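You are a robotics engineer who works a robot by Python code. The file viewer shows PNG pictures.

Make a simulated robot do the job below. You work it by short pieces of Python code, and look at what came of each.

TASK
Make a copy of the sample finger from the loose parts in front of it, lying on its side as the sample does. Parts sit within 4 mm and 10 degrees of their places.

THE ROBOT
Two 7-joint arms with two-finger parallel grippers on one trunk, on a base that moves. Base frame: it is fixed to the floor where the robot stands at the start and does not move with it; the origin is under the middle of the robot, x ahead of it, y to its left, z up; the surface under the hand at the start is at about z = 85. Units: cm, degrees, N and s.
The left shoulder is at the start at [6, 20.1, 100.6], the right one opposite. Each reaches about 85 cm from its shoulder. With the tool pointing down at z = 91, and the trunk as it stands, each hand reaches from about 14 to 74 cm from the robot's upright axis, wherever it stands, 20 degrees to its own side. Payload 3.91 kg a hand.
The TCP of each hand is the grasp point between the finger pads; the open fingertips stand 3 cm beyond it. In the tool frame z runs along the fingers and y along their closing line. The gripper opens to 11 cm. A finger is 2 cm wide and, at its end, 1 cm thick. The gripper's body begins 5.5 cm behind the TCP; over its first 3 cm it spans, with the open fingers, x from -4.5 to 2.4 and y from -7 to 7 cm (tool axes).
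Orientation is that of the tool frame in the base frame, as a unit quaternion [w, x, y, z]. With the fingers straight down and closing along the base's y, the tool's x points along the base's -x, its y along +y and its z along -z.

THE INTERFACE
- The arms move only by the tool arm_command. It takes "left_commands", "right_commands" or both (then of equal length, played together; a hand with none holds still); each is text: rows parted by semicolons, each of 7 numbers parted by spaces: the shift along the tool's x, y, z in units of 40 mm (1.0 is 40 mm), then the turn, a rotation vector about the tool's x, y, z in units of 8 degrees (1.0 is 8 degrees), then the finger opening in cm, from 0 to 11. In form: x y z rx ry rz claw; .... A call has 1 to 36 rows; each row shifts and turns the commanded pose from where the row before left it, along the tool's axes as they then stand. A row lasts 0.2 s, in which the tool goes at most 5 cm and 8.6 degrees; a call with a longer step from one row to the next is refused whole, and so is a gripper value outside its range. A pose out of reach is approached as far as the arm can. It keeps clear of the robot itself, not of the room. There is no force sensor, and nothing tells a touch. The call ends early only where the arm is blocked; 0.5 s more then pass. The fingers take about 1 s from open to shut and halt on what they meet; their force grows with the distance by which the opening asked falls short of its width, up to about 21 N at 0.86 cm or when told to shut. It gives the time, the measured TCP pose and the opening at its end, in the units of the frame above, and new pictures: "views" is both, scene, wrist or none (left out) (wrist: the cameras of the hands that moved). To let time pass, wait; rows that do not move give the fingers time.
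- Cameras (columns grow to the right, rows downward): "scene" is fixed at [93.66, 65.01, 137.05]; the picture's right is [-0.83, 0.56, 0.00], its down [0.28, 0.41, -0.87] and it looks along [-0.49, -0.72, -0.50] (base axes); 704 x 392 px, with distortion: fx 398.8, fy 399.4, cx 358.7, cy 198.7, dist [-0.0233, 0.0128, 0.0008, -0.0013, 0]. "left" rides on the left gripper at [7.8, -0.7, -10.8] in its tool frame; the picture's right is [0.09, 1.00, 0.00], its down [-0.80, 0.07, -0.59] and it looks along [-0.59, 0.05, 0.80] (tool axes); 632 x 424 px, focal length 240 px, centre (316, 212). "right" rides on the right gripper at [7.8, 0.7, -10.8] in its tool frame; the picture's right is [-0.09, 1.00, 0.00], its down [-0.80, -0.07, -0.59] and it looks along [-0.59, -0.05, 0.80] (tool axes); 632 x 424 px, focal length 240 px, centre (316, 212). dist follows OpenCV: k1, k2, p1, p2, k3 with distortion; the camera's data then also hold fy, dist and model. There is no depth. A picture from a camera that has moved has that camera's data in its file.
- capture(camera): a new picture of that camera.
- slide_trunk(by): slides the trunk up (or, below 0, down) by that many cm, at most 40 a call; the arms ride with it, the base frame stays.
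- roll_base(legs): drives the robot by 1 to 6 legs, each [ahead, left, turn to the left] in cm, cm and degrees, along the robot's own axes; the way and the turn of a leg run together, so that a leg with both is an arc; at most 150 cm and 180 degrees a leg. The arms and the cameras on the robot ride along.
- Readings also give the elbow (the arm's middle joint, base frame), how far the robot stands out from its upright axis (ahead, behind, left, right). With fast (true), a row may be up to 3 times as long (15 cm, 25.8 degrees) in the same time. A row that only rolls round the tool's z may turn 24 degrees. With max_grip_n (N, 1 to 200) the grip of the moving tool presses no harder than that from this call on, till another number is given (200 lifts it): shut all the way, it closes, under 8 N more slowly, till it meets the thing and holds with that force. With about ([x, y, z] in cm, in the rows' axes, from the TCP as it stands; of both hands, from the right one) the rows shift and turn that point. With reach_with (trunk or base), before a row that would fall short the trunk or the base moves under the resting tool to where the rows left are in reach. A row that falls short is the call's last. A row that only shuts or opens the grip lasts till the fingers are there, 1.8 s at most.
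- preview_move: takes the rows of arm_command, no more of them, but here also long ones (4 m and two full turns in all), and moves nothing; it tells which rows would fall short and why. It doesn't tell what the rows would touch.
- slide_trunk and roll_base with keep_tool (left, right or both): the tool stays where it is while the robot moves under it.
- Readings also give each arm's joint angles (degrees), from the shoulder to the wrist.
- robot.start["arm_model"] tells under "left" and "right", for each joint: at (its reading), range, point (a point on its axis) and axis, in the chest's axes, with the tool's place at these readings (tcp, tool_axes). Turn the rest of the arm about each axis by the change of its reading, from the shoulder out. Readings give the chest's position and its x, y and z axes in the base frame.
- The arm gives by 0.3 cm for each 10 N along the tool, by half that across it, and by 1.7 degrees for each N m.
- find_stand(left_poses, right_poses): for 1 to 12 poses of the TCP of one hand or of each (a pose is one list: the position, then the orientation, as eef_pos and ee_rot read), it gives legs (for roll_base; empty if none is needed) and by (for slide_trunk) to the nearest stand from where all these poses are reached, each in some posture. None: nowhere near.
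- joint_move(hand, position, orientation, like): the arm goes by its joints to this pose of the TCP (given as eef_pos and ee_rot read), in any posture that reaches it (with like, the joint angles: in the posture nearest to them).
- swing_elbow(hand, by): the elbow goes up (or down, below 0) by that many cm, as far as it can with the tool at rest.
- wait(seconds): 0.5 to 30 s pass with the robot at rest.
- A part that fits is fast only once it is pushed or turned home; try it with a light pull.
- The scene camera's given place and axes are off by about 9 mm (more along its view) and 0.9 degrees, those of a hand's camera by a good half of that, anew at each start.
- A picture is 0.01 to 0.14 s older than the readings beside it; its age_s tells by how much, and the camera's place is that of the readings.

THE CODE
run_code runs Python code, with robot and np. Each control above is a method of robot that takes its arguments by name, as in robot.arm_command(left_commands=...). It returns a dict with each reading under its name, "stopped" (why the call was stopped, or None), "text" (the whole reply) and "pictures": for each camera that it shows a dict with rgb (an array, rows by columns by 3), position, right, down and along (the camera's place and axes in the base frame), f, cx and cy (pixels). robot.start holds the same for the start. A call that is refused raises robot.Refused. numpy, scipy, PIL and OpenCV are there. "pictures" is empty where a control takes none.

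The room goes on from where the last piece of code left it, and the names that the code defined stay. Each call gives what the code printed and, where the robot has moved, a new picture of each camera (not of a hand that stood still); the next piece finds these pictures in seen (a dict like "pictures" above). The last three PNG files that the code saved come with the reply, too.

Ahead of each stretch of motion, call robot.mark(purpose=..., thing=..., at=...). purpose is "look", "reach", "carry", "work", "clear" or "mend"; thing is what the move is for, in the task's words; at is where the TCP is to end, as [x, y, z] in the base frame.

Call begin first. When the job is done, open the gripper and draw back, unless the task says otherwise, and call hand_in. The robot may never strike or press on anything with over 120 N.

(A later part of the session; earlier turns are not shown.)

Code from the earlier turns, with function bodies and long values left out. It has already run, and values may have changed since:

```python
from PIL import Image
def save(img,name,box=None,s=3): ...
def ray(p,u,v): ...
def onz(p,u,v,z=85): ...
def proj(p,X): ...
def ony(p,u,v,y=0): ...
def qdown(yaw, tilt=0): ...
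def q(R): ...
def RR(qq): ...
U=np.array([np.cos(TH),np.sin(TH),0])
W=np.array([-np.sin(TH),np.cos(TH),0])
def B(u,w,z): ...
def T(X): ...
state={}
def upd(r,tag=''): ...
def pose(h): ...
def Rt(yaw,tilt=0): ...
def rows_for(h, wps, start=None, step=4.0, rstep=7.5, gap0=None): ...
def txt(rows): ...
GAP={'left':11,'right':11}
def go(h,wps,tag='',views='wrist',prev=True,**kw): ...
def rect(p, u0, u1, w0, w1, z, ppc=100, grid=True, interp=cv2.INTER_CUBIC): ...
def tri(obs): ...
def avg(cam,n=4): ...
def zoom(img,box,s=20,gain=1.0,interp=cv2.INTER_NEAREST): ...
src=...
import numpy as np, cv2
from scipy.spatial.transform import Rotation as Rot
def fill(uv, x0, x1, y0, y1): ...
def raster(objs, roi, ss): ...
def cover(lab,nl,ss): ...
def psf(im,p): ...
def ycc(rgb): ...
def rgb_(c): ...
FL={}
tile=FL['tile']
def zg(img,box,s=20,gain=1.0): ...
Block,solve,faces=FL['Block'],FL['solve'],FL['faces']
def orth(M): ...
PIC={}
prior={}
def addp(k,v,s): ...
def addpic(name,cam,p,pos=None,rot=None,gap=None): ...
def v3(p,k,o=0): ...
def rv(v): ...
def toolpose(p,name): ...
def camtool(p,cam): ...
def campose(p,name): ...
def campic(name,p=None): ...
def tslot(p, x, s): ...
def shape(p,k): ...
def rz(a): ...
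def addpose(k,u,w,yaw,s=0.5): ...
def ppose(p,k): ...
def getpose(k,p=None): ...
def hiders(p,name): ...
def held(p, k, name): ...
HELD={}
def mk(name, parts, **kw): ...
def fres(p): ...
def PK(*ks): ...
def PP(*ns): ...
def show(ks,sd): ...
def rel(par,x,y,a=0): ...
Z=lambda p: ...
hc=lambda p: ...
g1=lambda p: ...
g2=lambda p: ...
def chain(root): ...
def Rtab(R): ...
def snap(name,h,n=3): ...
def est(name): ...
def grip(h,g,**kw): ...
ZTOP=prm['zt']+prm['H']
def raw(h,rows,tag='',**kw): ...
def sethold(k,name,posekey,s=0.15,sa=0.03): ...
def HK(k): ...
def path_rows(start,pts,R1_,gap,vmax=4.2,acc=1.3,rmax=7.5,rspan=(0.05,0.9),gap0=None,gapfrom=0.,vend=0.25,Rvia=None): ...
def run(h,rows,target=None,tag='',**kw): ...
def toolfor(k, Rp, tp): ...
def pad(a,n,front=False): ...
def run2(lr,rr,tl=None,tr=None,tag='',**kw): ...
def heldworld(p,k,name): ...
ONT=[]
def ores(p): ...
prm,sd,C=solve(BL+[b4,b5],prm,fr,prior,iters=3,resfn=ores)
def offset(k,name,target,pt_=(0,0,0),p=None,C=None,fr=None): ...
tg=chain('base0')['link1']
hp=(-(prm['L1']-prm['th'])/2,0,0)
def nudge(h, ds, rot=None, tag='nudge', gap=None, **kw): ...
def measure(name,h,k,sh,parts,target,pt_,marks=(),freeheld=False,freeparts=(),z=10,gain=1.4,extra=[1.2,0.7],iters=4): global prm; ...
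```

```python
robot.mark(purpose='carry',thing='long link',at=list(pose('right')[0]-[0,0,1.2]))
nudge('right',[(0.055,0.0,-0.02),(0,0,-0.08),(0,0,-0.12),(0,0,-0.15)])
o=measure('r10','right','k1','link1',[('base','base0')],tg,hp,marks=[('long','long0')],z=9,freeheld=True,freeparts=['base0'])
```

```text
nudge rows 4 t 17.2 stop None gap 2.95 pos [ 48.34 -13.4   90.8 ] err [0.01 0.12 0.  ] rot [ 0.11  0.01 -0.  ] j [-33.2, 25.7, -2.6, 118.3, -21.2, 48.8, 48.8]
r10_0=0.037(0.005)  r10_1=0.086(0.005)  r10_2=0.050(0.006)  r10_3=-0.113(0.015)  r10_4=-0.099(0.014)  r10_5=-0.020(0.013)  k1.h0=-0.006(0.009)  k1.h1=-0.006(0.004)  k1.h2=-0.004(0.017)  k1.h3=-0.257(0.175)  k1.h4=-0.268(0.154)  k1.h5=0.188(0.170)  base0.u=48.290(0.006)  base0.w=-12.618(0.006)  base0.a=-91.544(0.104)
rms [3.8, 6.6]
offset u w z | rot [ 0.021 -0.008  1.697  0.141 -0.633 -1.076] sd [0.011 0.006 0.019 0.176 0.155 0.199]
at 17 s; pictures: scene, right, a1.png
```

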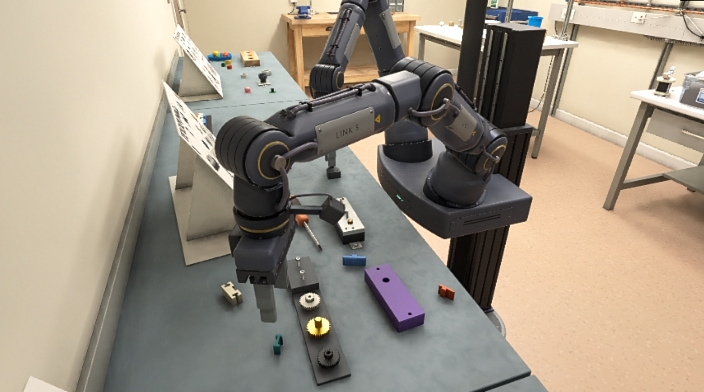

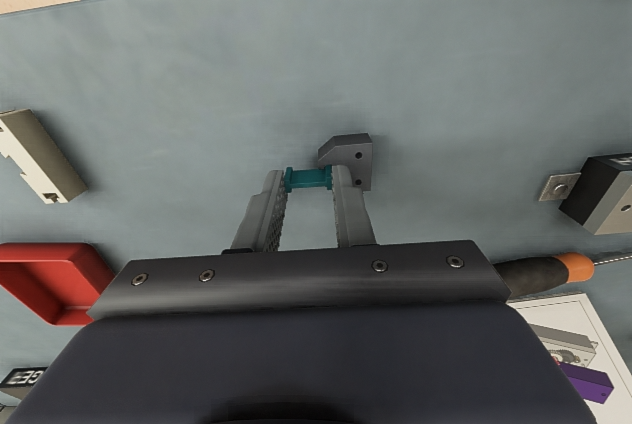

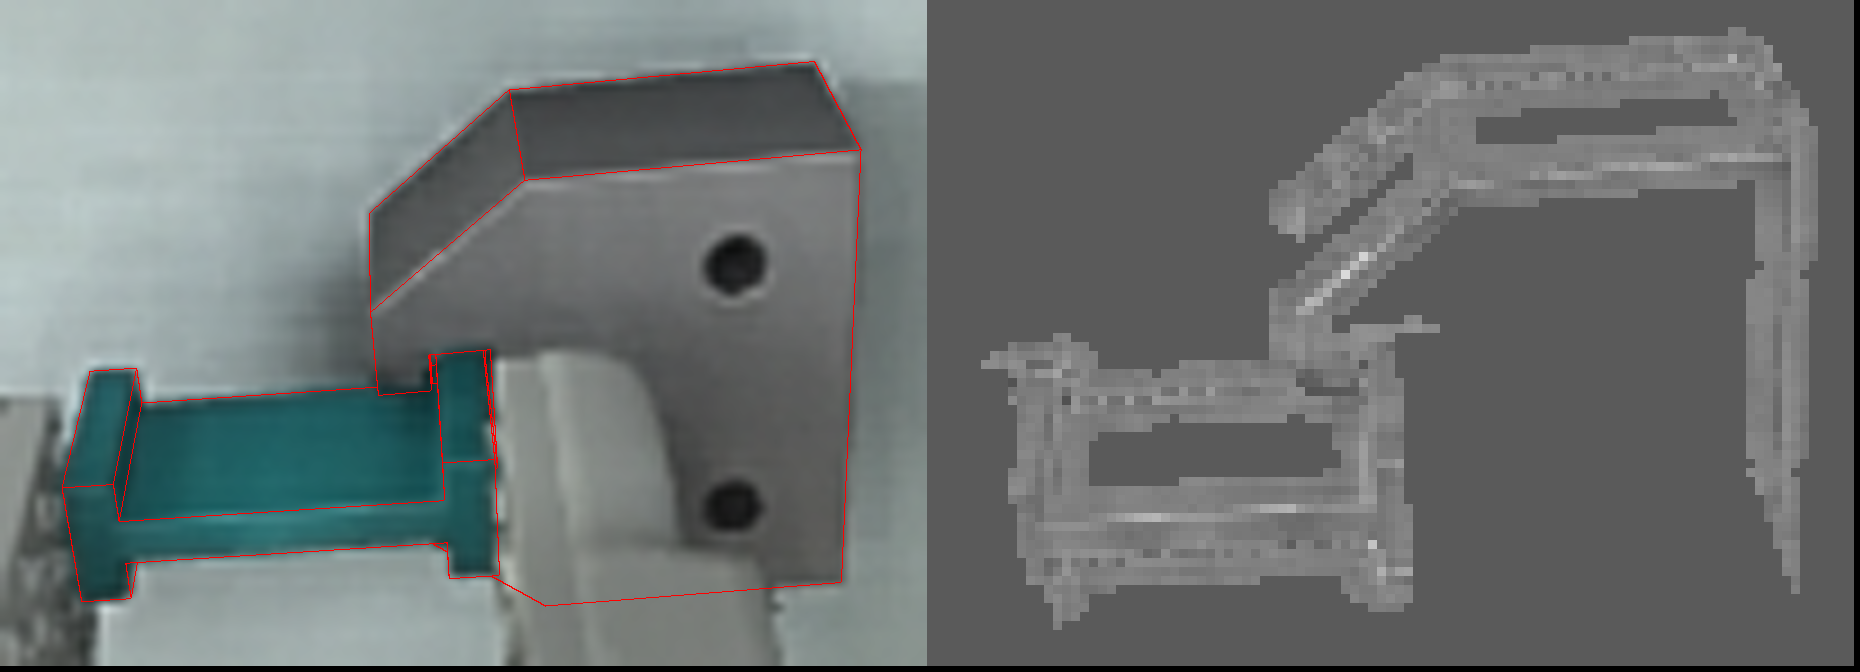

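```python
nudge('right',[(0,0,-0.25),(0,0,-0.3),(0,0,-0.22),(0,0,-0.12)])
o=measure('r11','right','k1','link1',[('base','base0')],tg,hp,marks=[('long','long0')],z=9,freeheld=True,freeparts=['base0'])
if o[2]<1.0:
    robot.mark(purpose='clear',thing='long link',at=list(pose('right')[0]))
    grip('right',4.0)
    p=snap('r12','right');save(p['rgb'],'b.png',(240,120,400,230),10)
```

```text
nudge rows 4 t 18.2 stop None gap 2.95 pos [ 48.39 -13.45  90.04] err [ 0.05 -0.05  0.13] rot [-0.11 -0.01  0.  ] j [-33.0, 26.8, -2.8, 118.7, -21.6, 47.3, 49.0]
r11_0=0.015(0.005)  r11_1=0.141(0.006)  r11_2=0.072(0.005)  r11_3=-0.044(0.014)  r11_4=-0.013(0.017)  r11_5=-0.062(0.015)  k1.h0=-0.013(0.011)  k1.h1=-0.007(0.005)  k1.h2=0.012(0.020)  k1.h3=-0.728(0.206)  k1.h4=-0.205(0.174)  k1.h5=-0.104(0.219)  base0.u=48.315(0.006)  base0.w=-12.610(0.006)  base0.a=-92.002(0.094)
rms [3.9, 6.5]
offset u w z | rot [ 0.007 -0.002  0.929  0.624 -0.488 -0.369] sd [0.013 0.006 0.022 0.208 0.175 0.236]
grip t 19.0 None gap 3.98 pos [ 48.42 -13.44  90.04]
at 19 s; pictures: scene, right, a1.png, b.png
```

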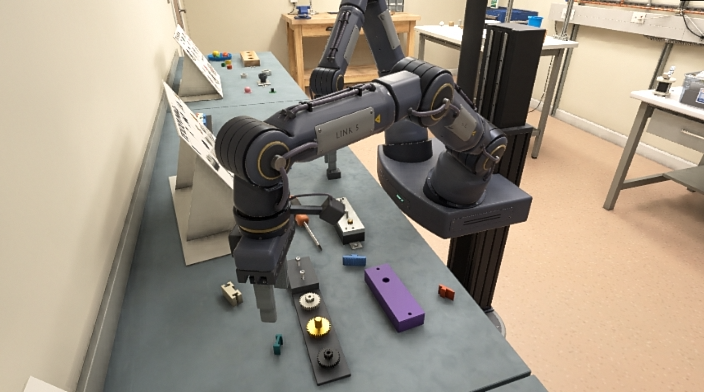

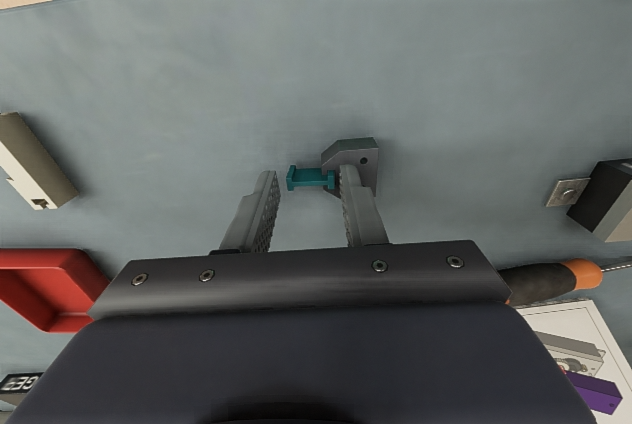

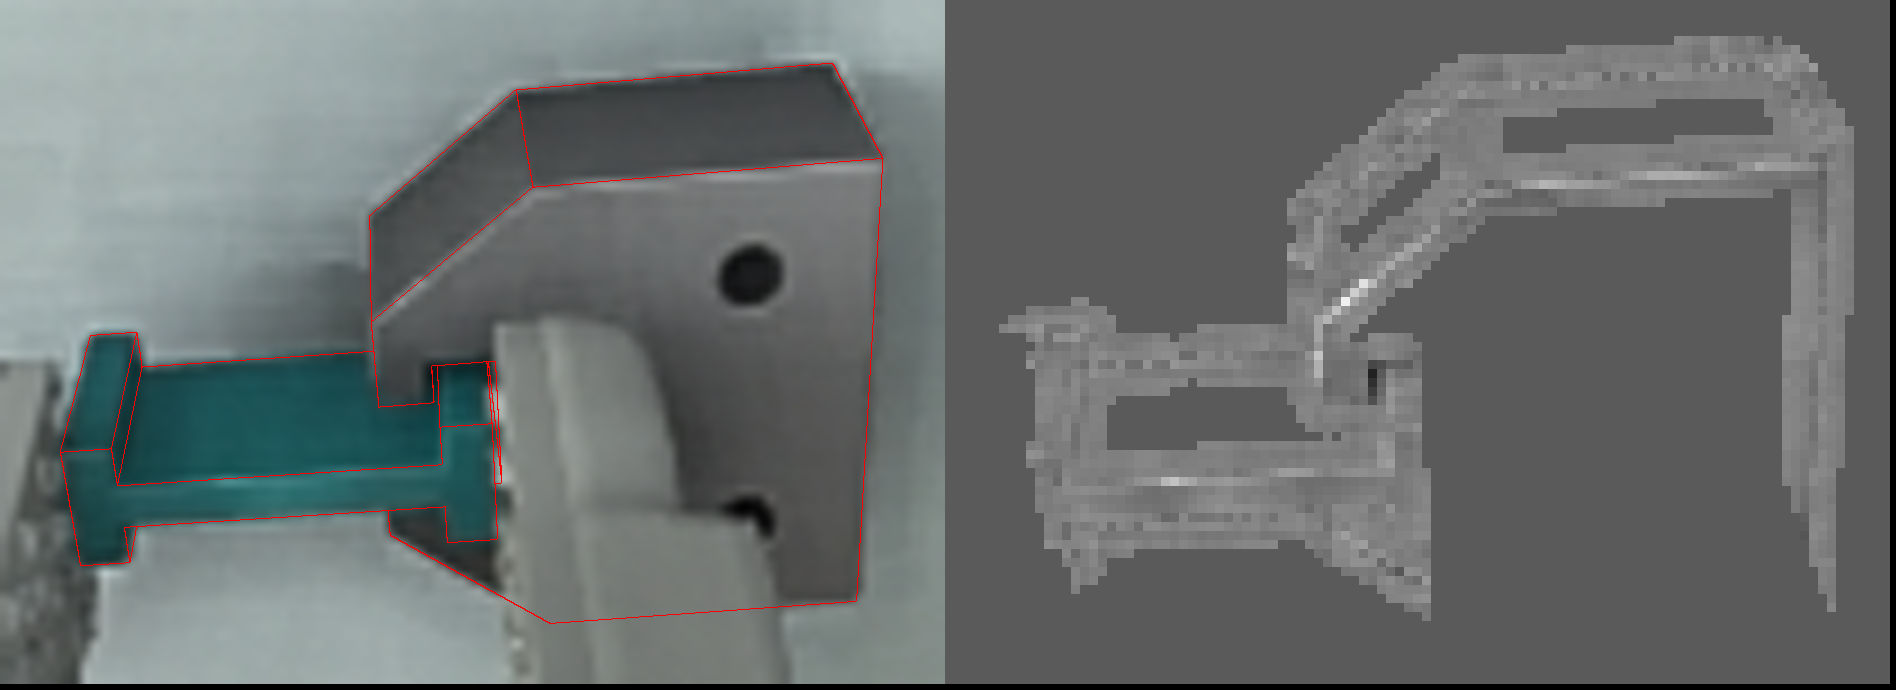

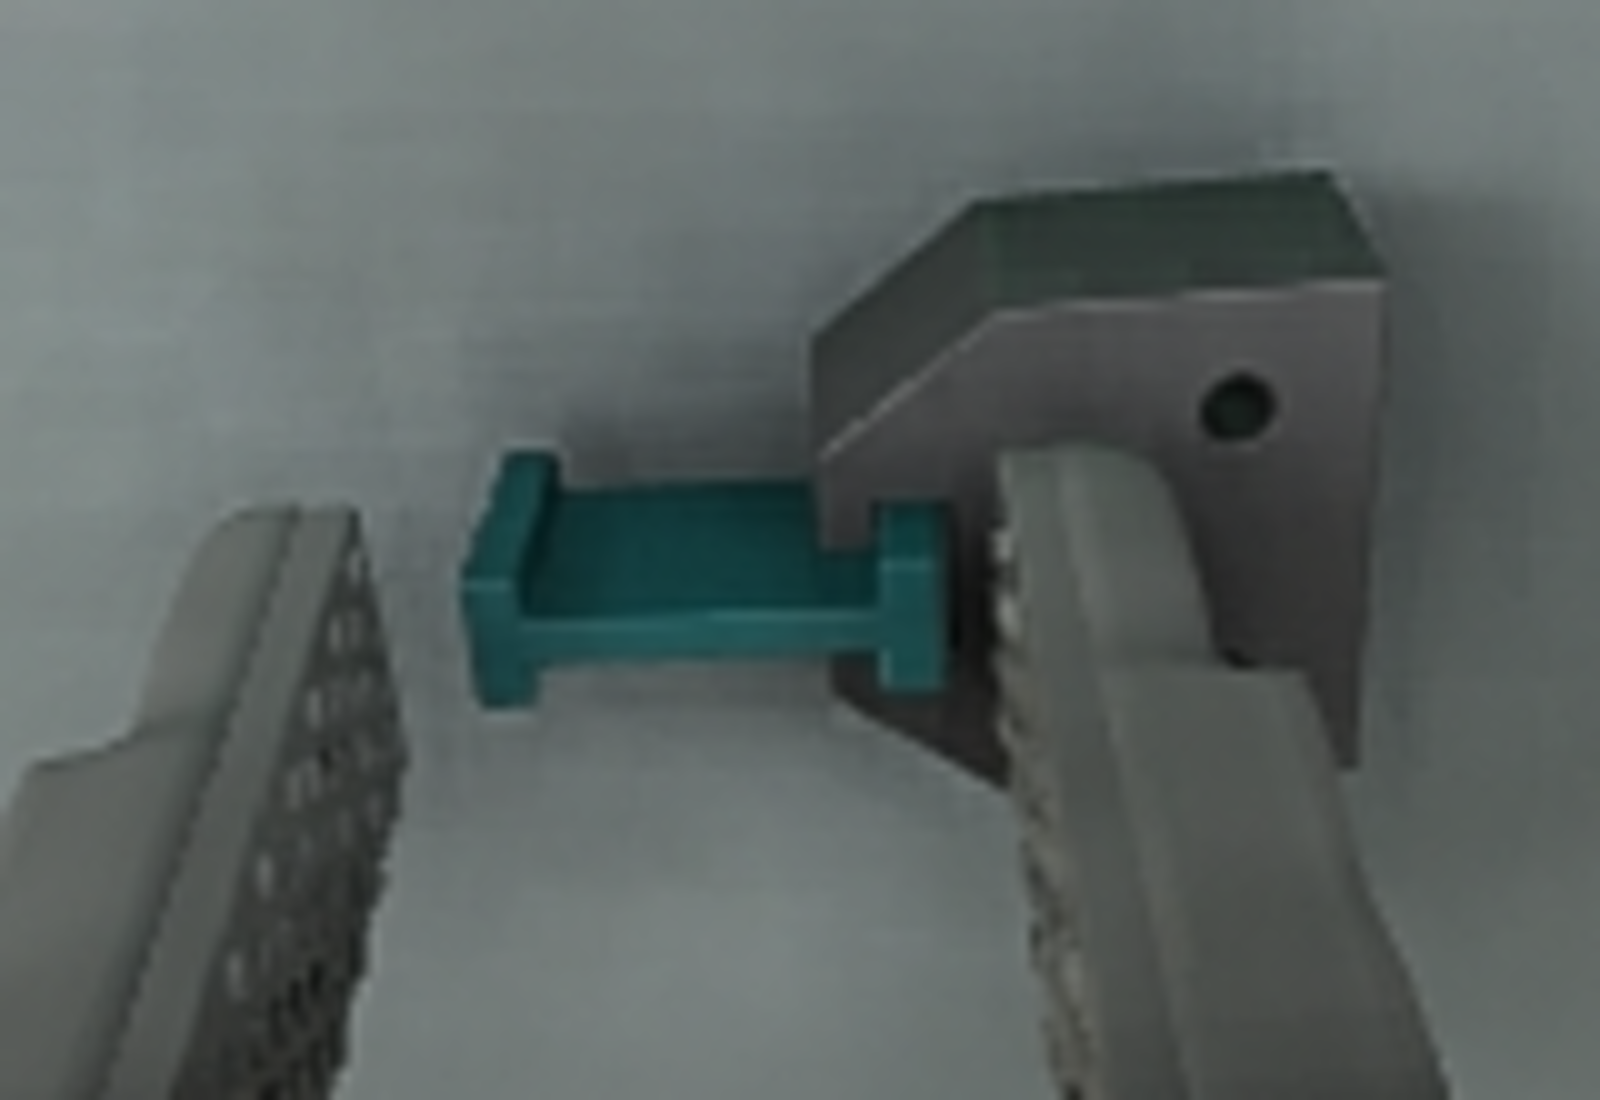

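```python
robot.mark(purpose='work',thing='long link',at=list(pose('right')[0]-W*1.0-[0,0,0.25]))
nudge('right',[(0,0,0.6),(0,-0.15,0.38),(-0.02,-0.6,0.0),(-0.01,-0.25,-0.08),(0,0,-0.35),(0,0,-0.35),(0,0,-0.28),(0,0,-0.15)],tag='press')
p=snap('r13','right');save(p['rgb'],'b.png',(240,120,400,230),10)
addpose('base1',*getpose('base0'))
Rp,tp=chain('base0')['link1'](prm);addpose('link12',tp[0],tp[1],getpose('base0')[2]);addp('link12.z',prm['zt'],0.5)
bs=[mk('r13',[('base','base1'),('link1','link12')]),mk('r13',[('long','long0')])]
fr=PP('r13')+PK('base1','link12')+['link12.z']
prm,sd,C=solve(bs,prm,fr,prior,iters=4,extra=[1.2,.7],verbose=False);show(fr,sd);print(toolpose(prm,'r13')[1],prm['zt']+prm['H']+3)
Image.fromarray(tile([bs[0].view(prm,8,1.5)])).save('a1.png')
```

```text
press rows 8 t 20.8 stop None gap 3.95 pos [ 48.36 -14.25  89.91] err [-0.03  0.19  0.1 ] rot [ 0.24 -0.09  0.11] j [-31.8, 25.8, -3.2, 119.5, -21.8, 46.8, 47.6]
r13_0=-0.047(0.007)  r13_1=-0.021(0.006)  r13_2=0.104(0.007)  r13_3=-0.077(0.019)  r13_4=0.132(0.020)  r13_5=-0.045(0.018)  base1.u=48.358(0.008)  base1.w=-12.580(0.007)  base1.a=-92.162(0.098)  link12.u=48.309(0.018)  link12.w=-13.349(0.009)  link12.a=-92.487(0.204)  link12.z=85.000(0.035)
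[ 48.40049786 -14.2653193   90.05457011] 89.88072899160683
at 21 s; pictures: scene, right, b.png, a1.png
```

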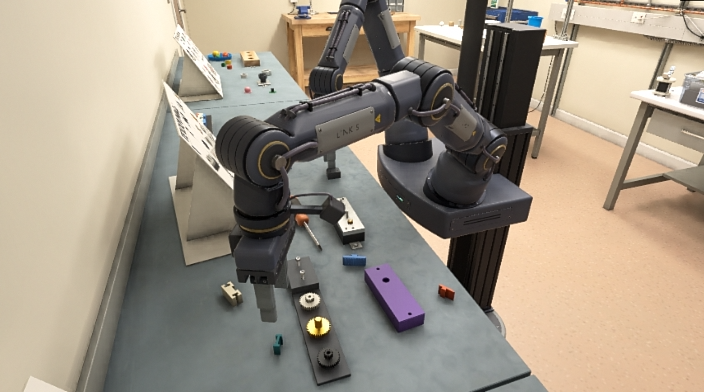

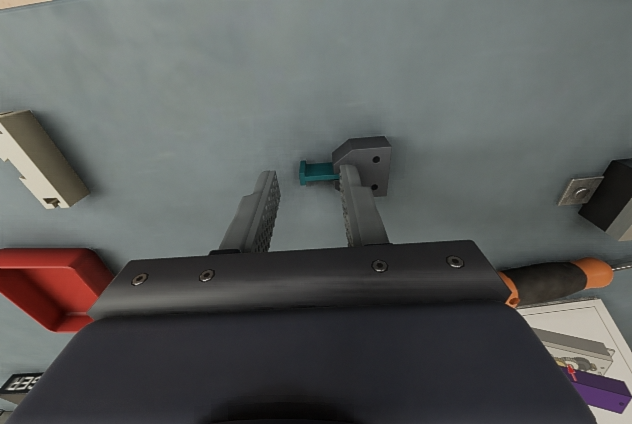

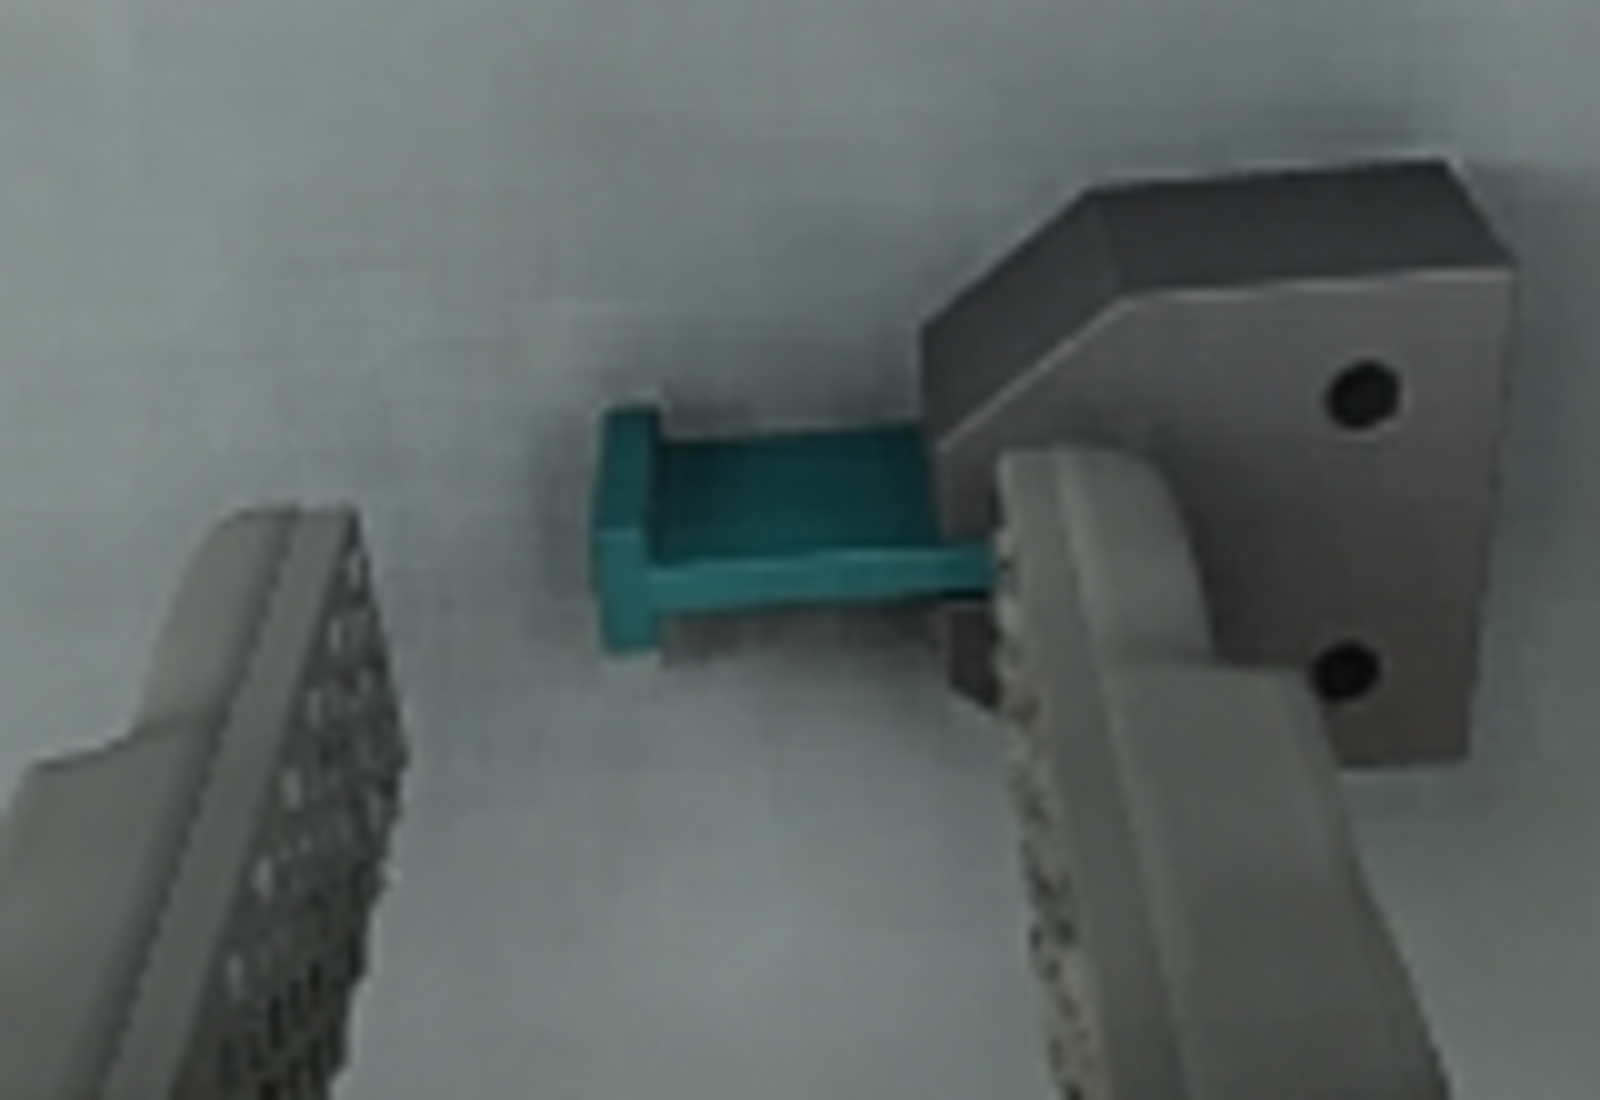

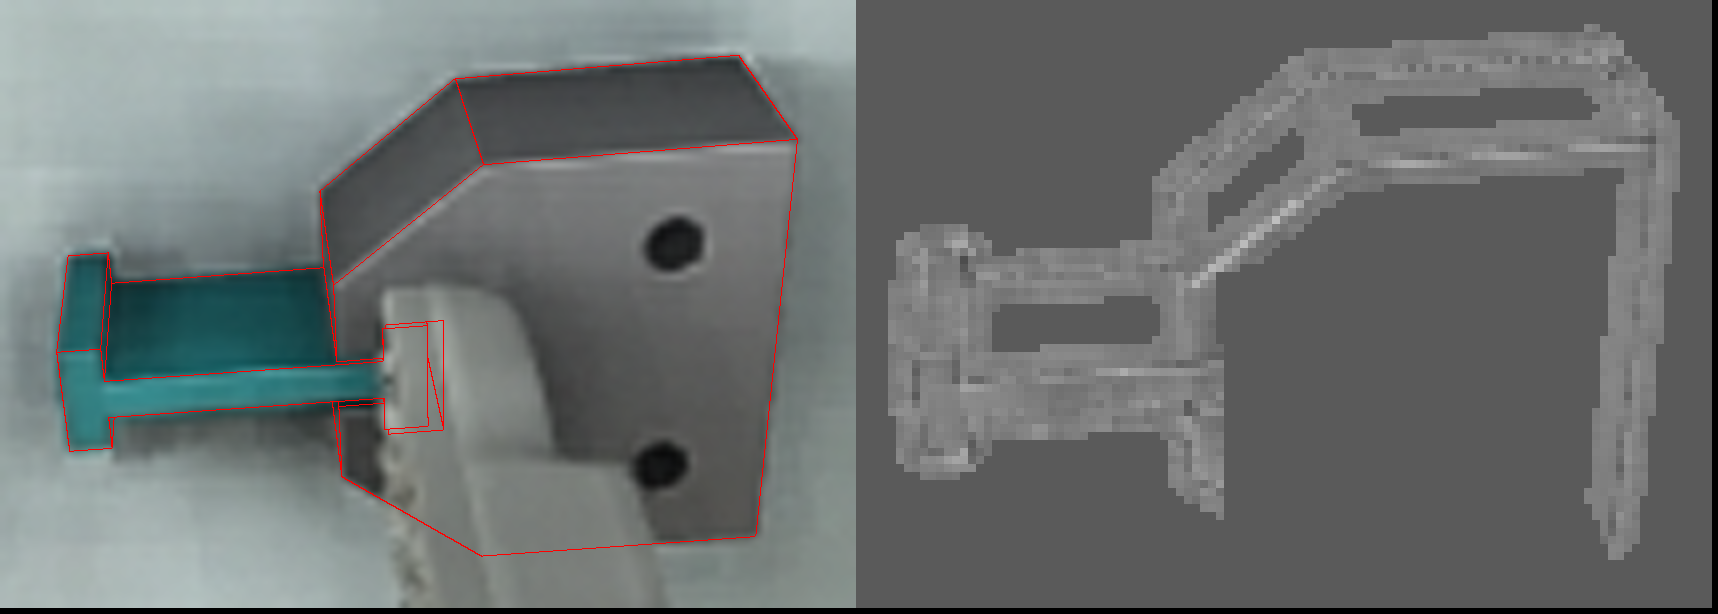

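```python
Rp,tp=ppose(prm,'long0');gp=tp+Rp@[-1.5,0,0];a=getpose('long0')[2]
tgt=(B(gp[0],gp[1],ZTOP+1.85),Rt(a));st=est('r13')
robot.mark(purpose='reach',thing='long bone',at=list(tgt[0]))
rows=path_rows(st,[st[0]+[0,0,1.6]-0.3*W,st[0]+[0,0,3.0]-4*W-1*U,tgt[0]+[0,0,4.0]+3.5*W+0.7*U,tgt[0]+[0,0,2.0]+0.1*W,tgt[0]],tgt[1],3.9,vend=0.4)
r=run('right',rows,tgt,'to long')
snap('r14','right')
b=mk('r14',[('long','long0')]);prm,sd,C=solve([b],prm,PP('r14'),prior,iters=3,extra=[1.2,.7],verbose=False);show(PP('r14'),sd)
R,t=toolpose(prm,'r14');print('bone in tool',R.T@(tp-t),np.degrees(cv2.Rodrigues(R.T@Rp@Rot.from_euler('y',180,degrees=True).as_matrix())[0].ravel()))
Image.fromarray(tile([b.view(prm,7,1.0)])).save('a1.png')
```

```text
to long rows 10 t 23.1 stop None gap 3.98 pos [ 43.68 -32.5   88.26] err [-0.15 -0.19 -0.47] rot [-0.24  0.09  0.1 ] j [-11.5, 7.0, -16.3, 134.2, -28.4, 40.9, 20.3]
r14_0=0.044(0.003)  r14_1=0.056(0.002)  r14_2=0.005(0.005)  r14_3=-0.105(0.040)  r14_4=-0.009(0.043)  r14_5=-0.158(0.024)
bone in tool [-1.53399035  0.14223281  3.34895788] [-0.3486101   0.03718594 -0.02123792]
at 23 s; pictures: scene, right, a1.png
```

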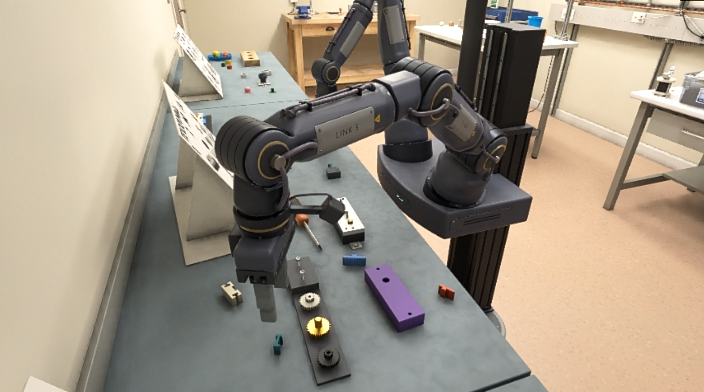

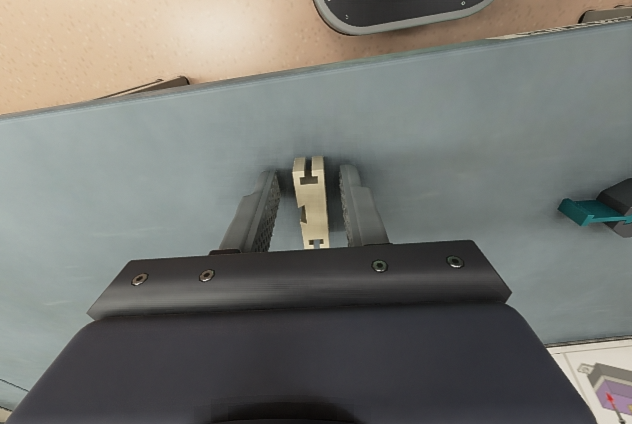

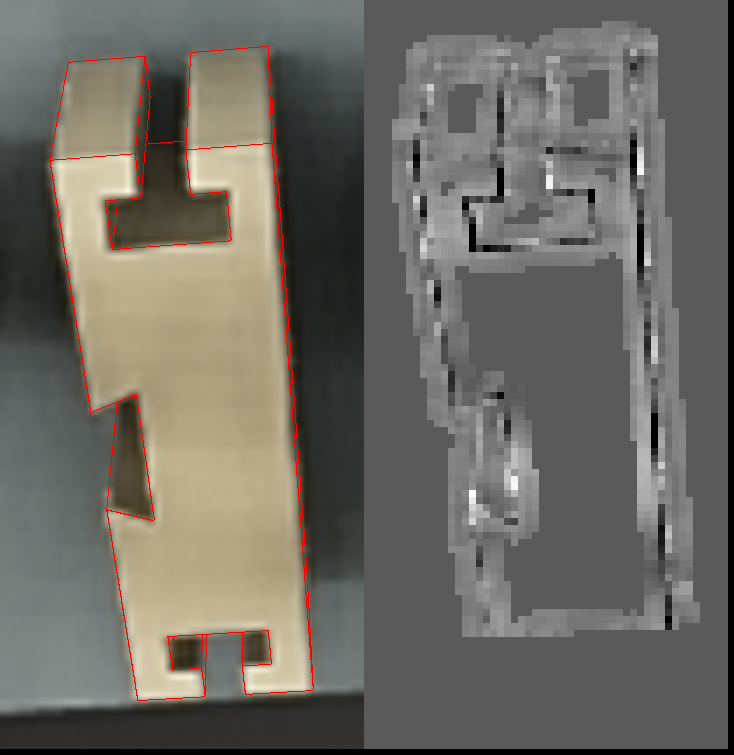

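```python
grip('right',0)
snap('r15','right')
addpose('long1',getpose('long0')[0],getpose('long0')[1]-0.14,getpose('long0')[2])
b=mk('r15',[('long','long1')]);bm=mk('r15',[('base','base1'),('link1','link12')])
# the arm has not moved since r14
for i in range(3): prm[f'r15_{i}']=(toolpose(prm,'r14')[1]-PIC['r15']['t'])[i]
fr=PP('r15')+PK('long1')
prm,sd,C=solve([b,bm],prm,fr,prior,iters=4,extra=[1.2,.7],verbose=False);show(fr,sd)
sethold('k2','r15','long1');print(HELD['k2'])
Image.fromarray(tile([b.view(prm,6,1.0),bm.view(prm,6,1.3)])).save('a1.png')
```

```text
grip t 23.9 None gap 1.77 pos [ 43.64 -32.52  88.23]
r15_0=0.035(0.006)  r15_1=0.004(0.008)  r15_2=-0.007(0.007)  r15_3=-0.030(0.018)  r15_4=0.092(0.042)  r15_5=-0.046(0.017)  long1.u=45.337(0.007)  long1.w=-32.608(0.009)  long1.a=-2.749(0.041)
(array([[-0.99999692,  0.00190178,  0.00159762],
       [ 0.00189338,  0.99998445, -0.00524524],
       [-0.00160757, -0.0052422 , -0.99998497]]), array([-1.59769786, -0.00722818,  3.30324937]))
at 24 s; pictures: scene, right, a1.png
```

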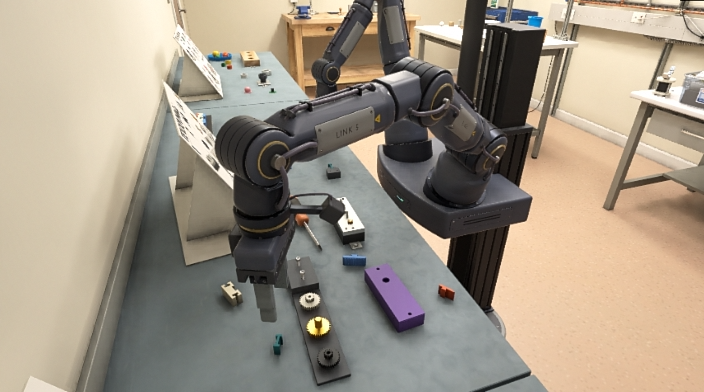

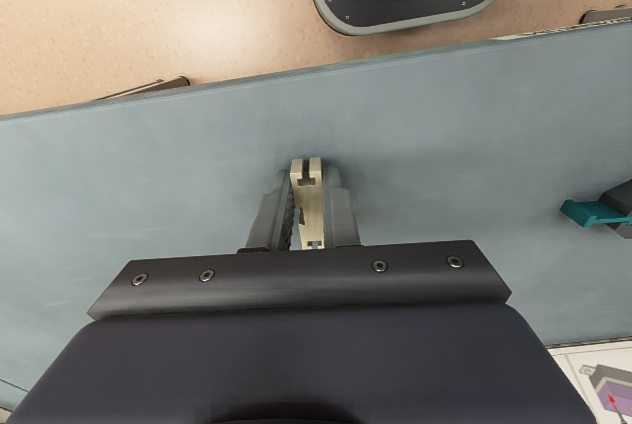

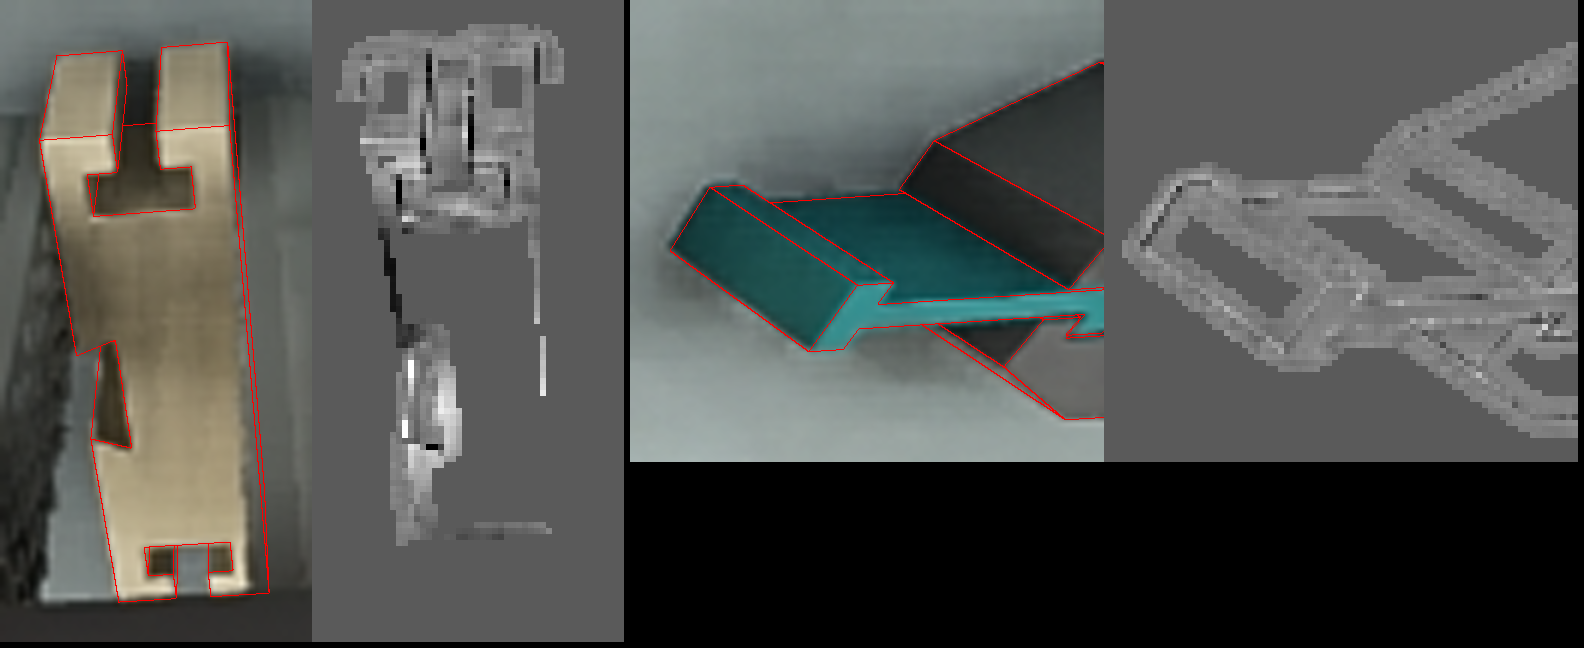

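```python
def carry(h,name,k,target,gap_,via,tag,tail=(0.45,0.3,0.18),Rvia=None,other=None,**kw):
    Rp,tp=target(prm);pt,Rg=toolfor(k,Rp,tp+[0,0,prm['H']+gap_]);st=est(name)
    top=pt+[0,0,sum(tail)]
    rows=path_rows(st,via(st[0],top)+[top],Rg,GAP[h],vend=0.5,rmax=8.2,Rvia=Rvia,**kw)
    rows+=[list(Rg.inv().apply([0,0,-d])/4)+[0,0,0,GAP[h]] for d in tail]
    return rows,(pt,Rg)
tg2=rel('link12',lambda p:(p['L1']-p['th'])/2+p['Lb']/2-hc(p),Z)
prm['link12.z']=prm['zt']
hp2=(-prm['Lb']/2+hc(prm),0,0)
rows,tgt=carry('right','r15','k2',tg2,0.75,lambda a,b:[a+[0,0,1.8]+0.3*W,a+[0,0,4.0]+4*W+1*U,b+[0,0,0.7]-2.5*W-0.5*U],'',rspan=(0.08,0.95))
robot.mark(purpose='carry',thing='long bone',at=list(tgt[0]-[0,0,2.65]))
r=run('right',rows,tgt,'carry long')
snap('r16','right')
o=measure('r16','right','k2','long',[('base','base1'),('link1','link12')],tg2,hp2,z=7,gain=1.2,extra=[2,1.2,0.7],iters=5)
```

```text
carry long rows 20 t 28.2 stop None gap 1.77 pos [ 48.3  -15.39  91.1 ] err [0.05 0.16 0.16] rot [0.18 0.06 0.41] j [-37.7, 23.3, -11.2, 119.8, -17.6, 48.0, 132.6]
r16_0=0.098(0.005)  r16_1=0.140(0.004)  r16_2=0.053(0.008)  r16_3=-0.057(0.039)  r16_4=0.035(0.052)  r16_5=-0.113(0.033)
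rms [9.9]
offset u w z | rot [0.144 0.274 2.986 0.091 0.065 0.219] sd [0.003 0.002 0.008 0.039 0.052 0.033]
at 28 s; pictures: scene, right, a1.png
```

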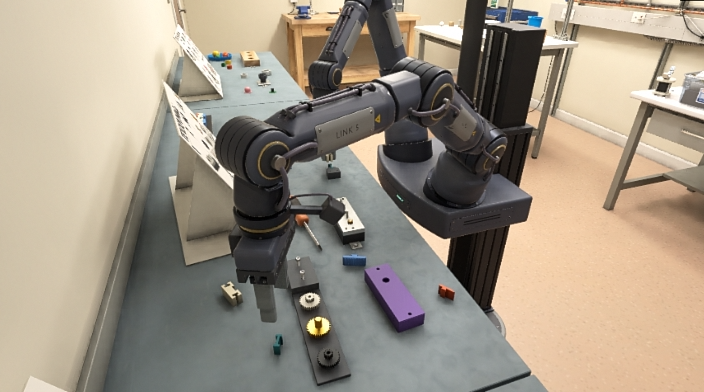

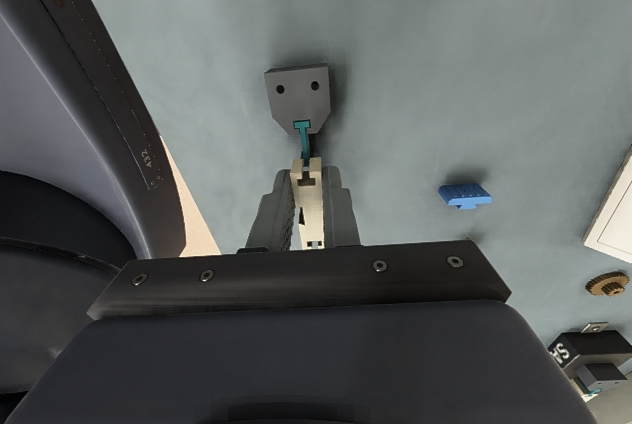

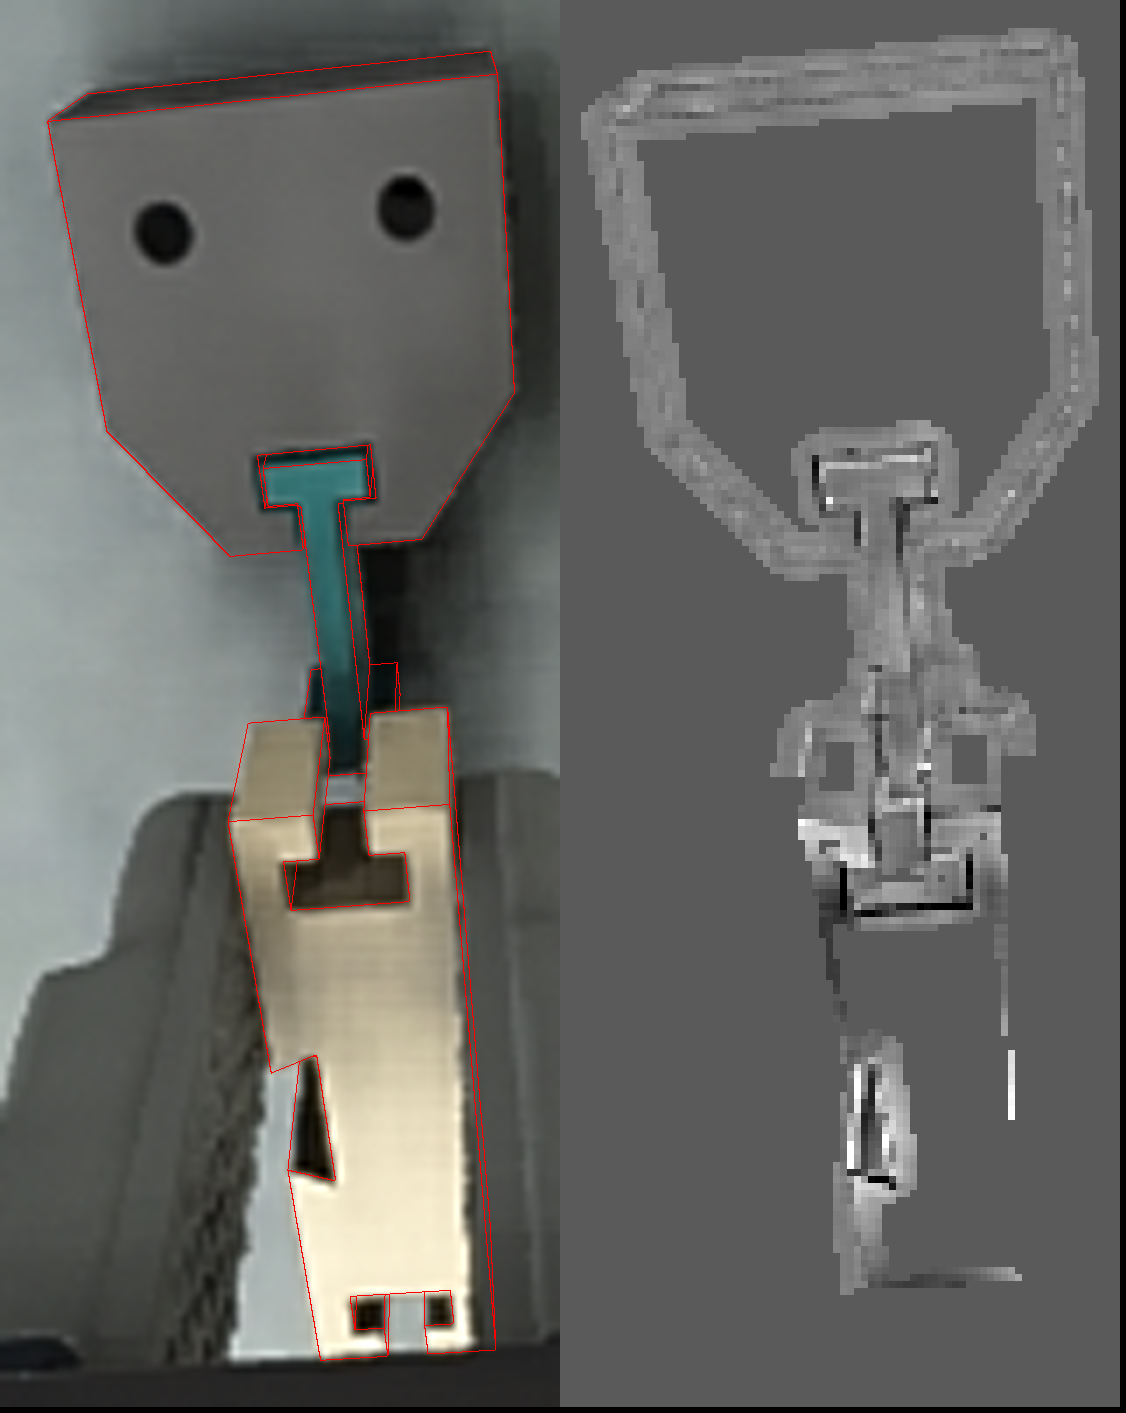

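```python
src=src.replace('''            if a>150:
                basis+= [(k,(xx-cx)**2/400),(k,(yy-cy)**2/400),(k,(xx-cx)*(yy-cy)/400)];pri+=[8.]*3''','''            if a>100:
                uk=use&(cov[k]>0.7)
                for gy in np.arange(0,h+sp,sp):
                    for gx in np.arange(0,w+sp,sp):
                        if not uk[max(0,int(gy)-6):int(gy)+7,max(0,int(gx)-6):int(gx)+7].any(): continue
                        g=np.exp(-((xx-gx)**2+(yy-gy)**2)/(2*(.7*sp)**2))
                        if (g*uk).max()>.55: basis.append((k,g));pri.append(10.)''')
exec(src,FL);Block,solve,faces,tile=FL['Block'],FL['solve'],FL['faces'],FL['tile']
def loosen(keys,s=None):
    pr=dict(prior)
    for f in keys: pr[f]=(prm[f],s or (0.05 if f.endswith('.a') else 0.3))
    return pr
ONT[:]=[('k2','r15')]
bs=[mk('r13',[('base','base1'),('link1','link12')]),mk('r15',[('base','base1'),('link1','link12')]),mk('r14',[('base','base1'),('link1','link12')]),mk('r14',[('long','long0')]),mk('r15',[('long','k2')]),
    mk('r16',[('base','base1'),('link1','link12'),('long','k2')]),mk('r16',[('pad2','pad20')])]
fr=PP('r13','r14','r15','r16')+PK('base1','link12','long0','pad20')+HK('k2')+['L1','th','wh','tw','wn','wc','dl','dc']
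pr=loosen(PK('long0','pad20'),0.03)
for k in ['L1','th','wh','tw','wn','wc','dl','dc']: pr[k]=(prm[k],0.01)
prm,sd,C=solve(bs,prm,fr,pr,iters=4,resfn=ores);show(fr,sd)
o=offset('k2','r16',tg2,hp2,C=C,fr=fr)
Image.fromarray(tile([bs[5].view(prm,7,1.3),bs[6].view(prm,6,1.3)])).save('a1.png')
```

```text
0 rms [3.4, 5.3, 7.0, 9.3, 8.7, 7.6, 7.9] step/sd 6.9
1 rms [3.0, 4.5, 5.7, 8.3, 7.7, 6.7, 6.9] step/sd 4.8
2 rms [3.0, 4.0, 4.9, 8.1, 7.2, 6.4, 6.4] step/sd 2.9
3 rms [3.0, 3.8, 4.5, 7.9, 7.0, 6.3, 6.1] step/sd 2.4
r13_0=-0.025(0.009)  r13_1=-0.060(0.009)  r13_2=0.014(0.012)  r13_3=-0.065(0.048)  r13_4=0.067(0.052)  r13_5=0.029(0.046)  r14_0=0.030(0.008)  r14_1=0.035(0.010)  r14_2=0.059(0.005)  r14_3=-0.162(0.015)  r14_4=0.081(0.040)  r14_5=-0.052(0.015)  r15_0=0.028(0.009)  r15_1=0.002(0.011)  r15_2=-0.043(0.008)  r15_3=-0.067(0.021)  r15_4=0.002(0.052)  r15_5=-0.091(0.020)  r16_0=0.093(0.007)  r16_1=0.085(0.008)  r16_2=-0.009(0.008)  r16_3=-0.086(0.036)  r16_4=0.009(0.028)  r16_5=-0.008(0.030)  base1.u=48.349(0.007)  base1.w=-12.634(0.008)  base1.a=-92.073(0.052)  link12.u=48.318(0.007)  link12.w=-13.366(0.008)  link12.a=-92.522(0.083)  long0.u=45.345(0.009)  long0.w=-32.417(0.010)  long0.a=-2.686(0.031)  pad20.u=60.115(0.010)  pad20.w=-19.521(0.011)  pad20.a=177.091(0.116)  k2.h0=-0.016(0.004)  k2.h1=0.007(0.002)  k2.h2=-0.021(0.006)  k2.h3=-0.037(0.068)  k2.h4=-0.398(0.064)  k2.h5=-0.249(0.024)  L1=3.027(0.004)  th=0.361(0.004)  wh=0.913(0.004)  tw=0.348(0.003)  wn=0.439(0.002)  wc=1.052(0.002)  dl=0.402(0.002)  dc=0.484(0.002)
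offset u w z | rot [ 0.126  0.216  2.927 -0.336  0.019  0.61 ] sd [0.004 0.006 0.01  0.074 0.073 0.088]
at 28 s; pictures: a1.png
```

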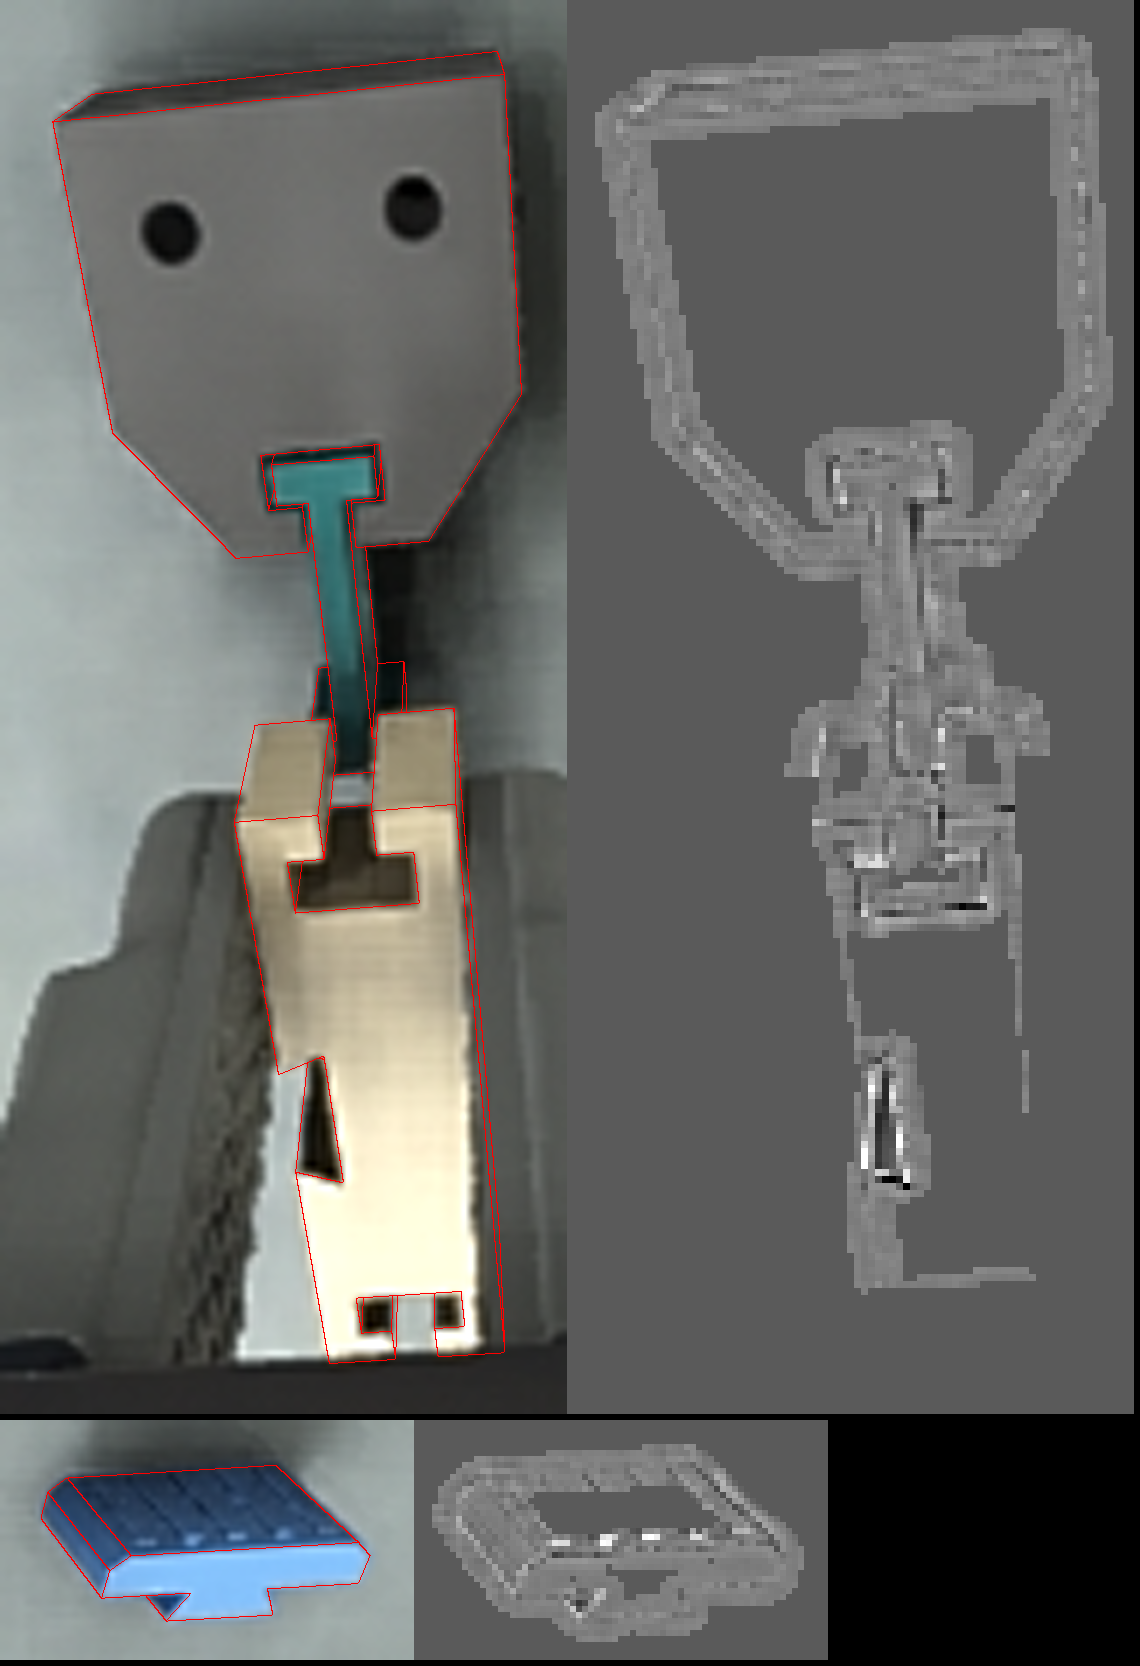

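```python
nudge('right',[(-0.125,-0.21,-0.2),(0,0,-0.27),(0,0,-0.2),(0,0,-0.12)])
o=measure('r17','right','k2','long',[('base','base1'),('link1','link12')],tg2,hp2,marks=[('pad2','pad20')],z=7,gain=1.3,iters=5)
```

```text
nudge rows 4 t 29.3 stop None gap 1.77 pos [ 48.13 -15.66  90.3 ] err [-0.04 -0.06 -0.01] rot [ 0.09 -0.07 -0.09] j [-37.3, 23.9, -11.6, 121.1, -18.0, 46.0, 132.7]
r17_0=0.074(0.002)  r17_1=0.012(0.002)  r17_2=-0.032(0.005)  r17_3=-0.137(0.035)  r17_4=0.071(0.022)  r17_5=-0.012(0.011)
rms [6.1, 6.0]
offset u w z | rot [-0.125 -0.11   2.024 -0.314  0.005  0.543] sd [0.001 0.002 0.005 0.035 0.022 0.011]
at 29 s; pictures: scene, right, a1.png
```

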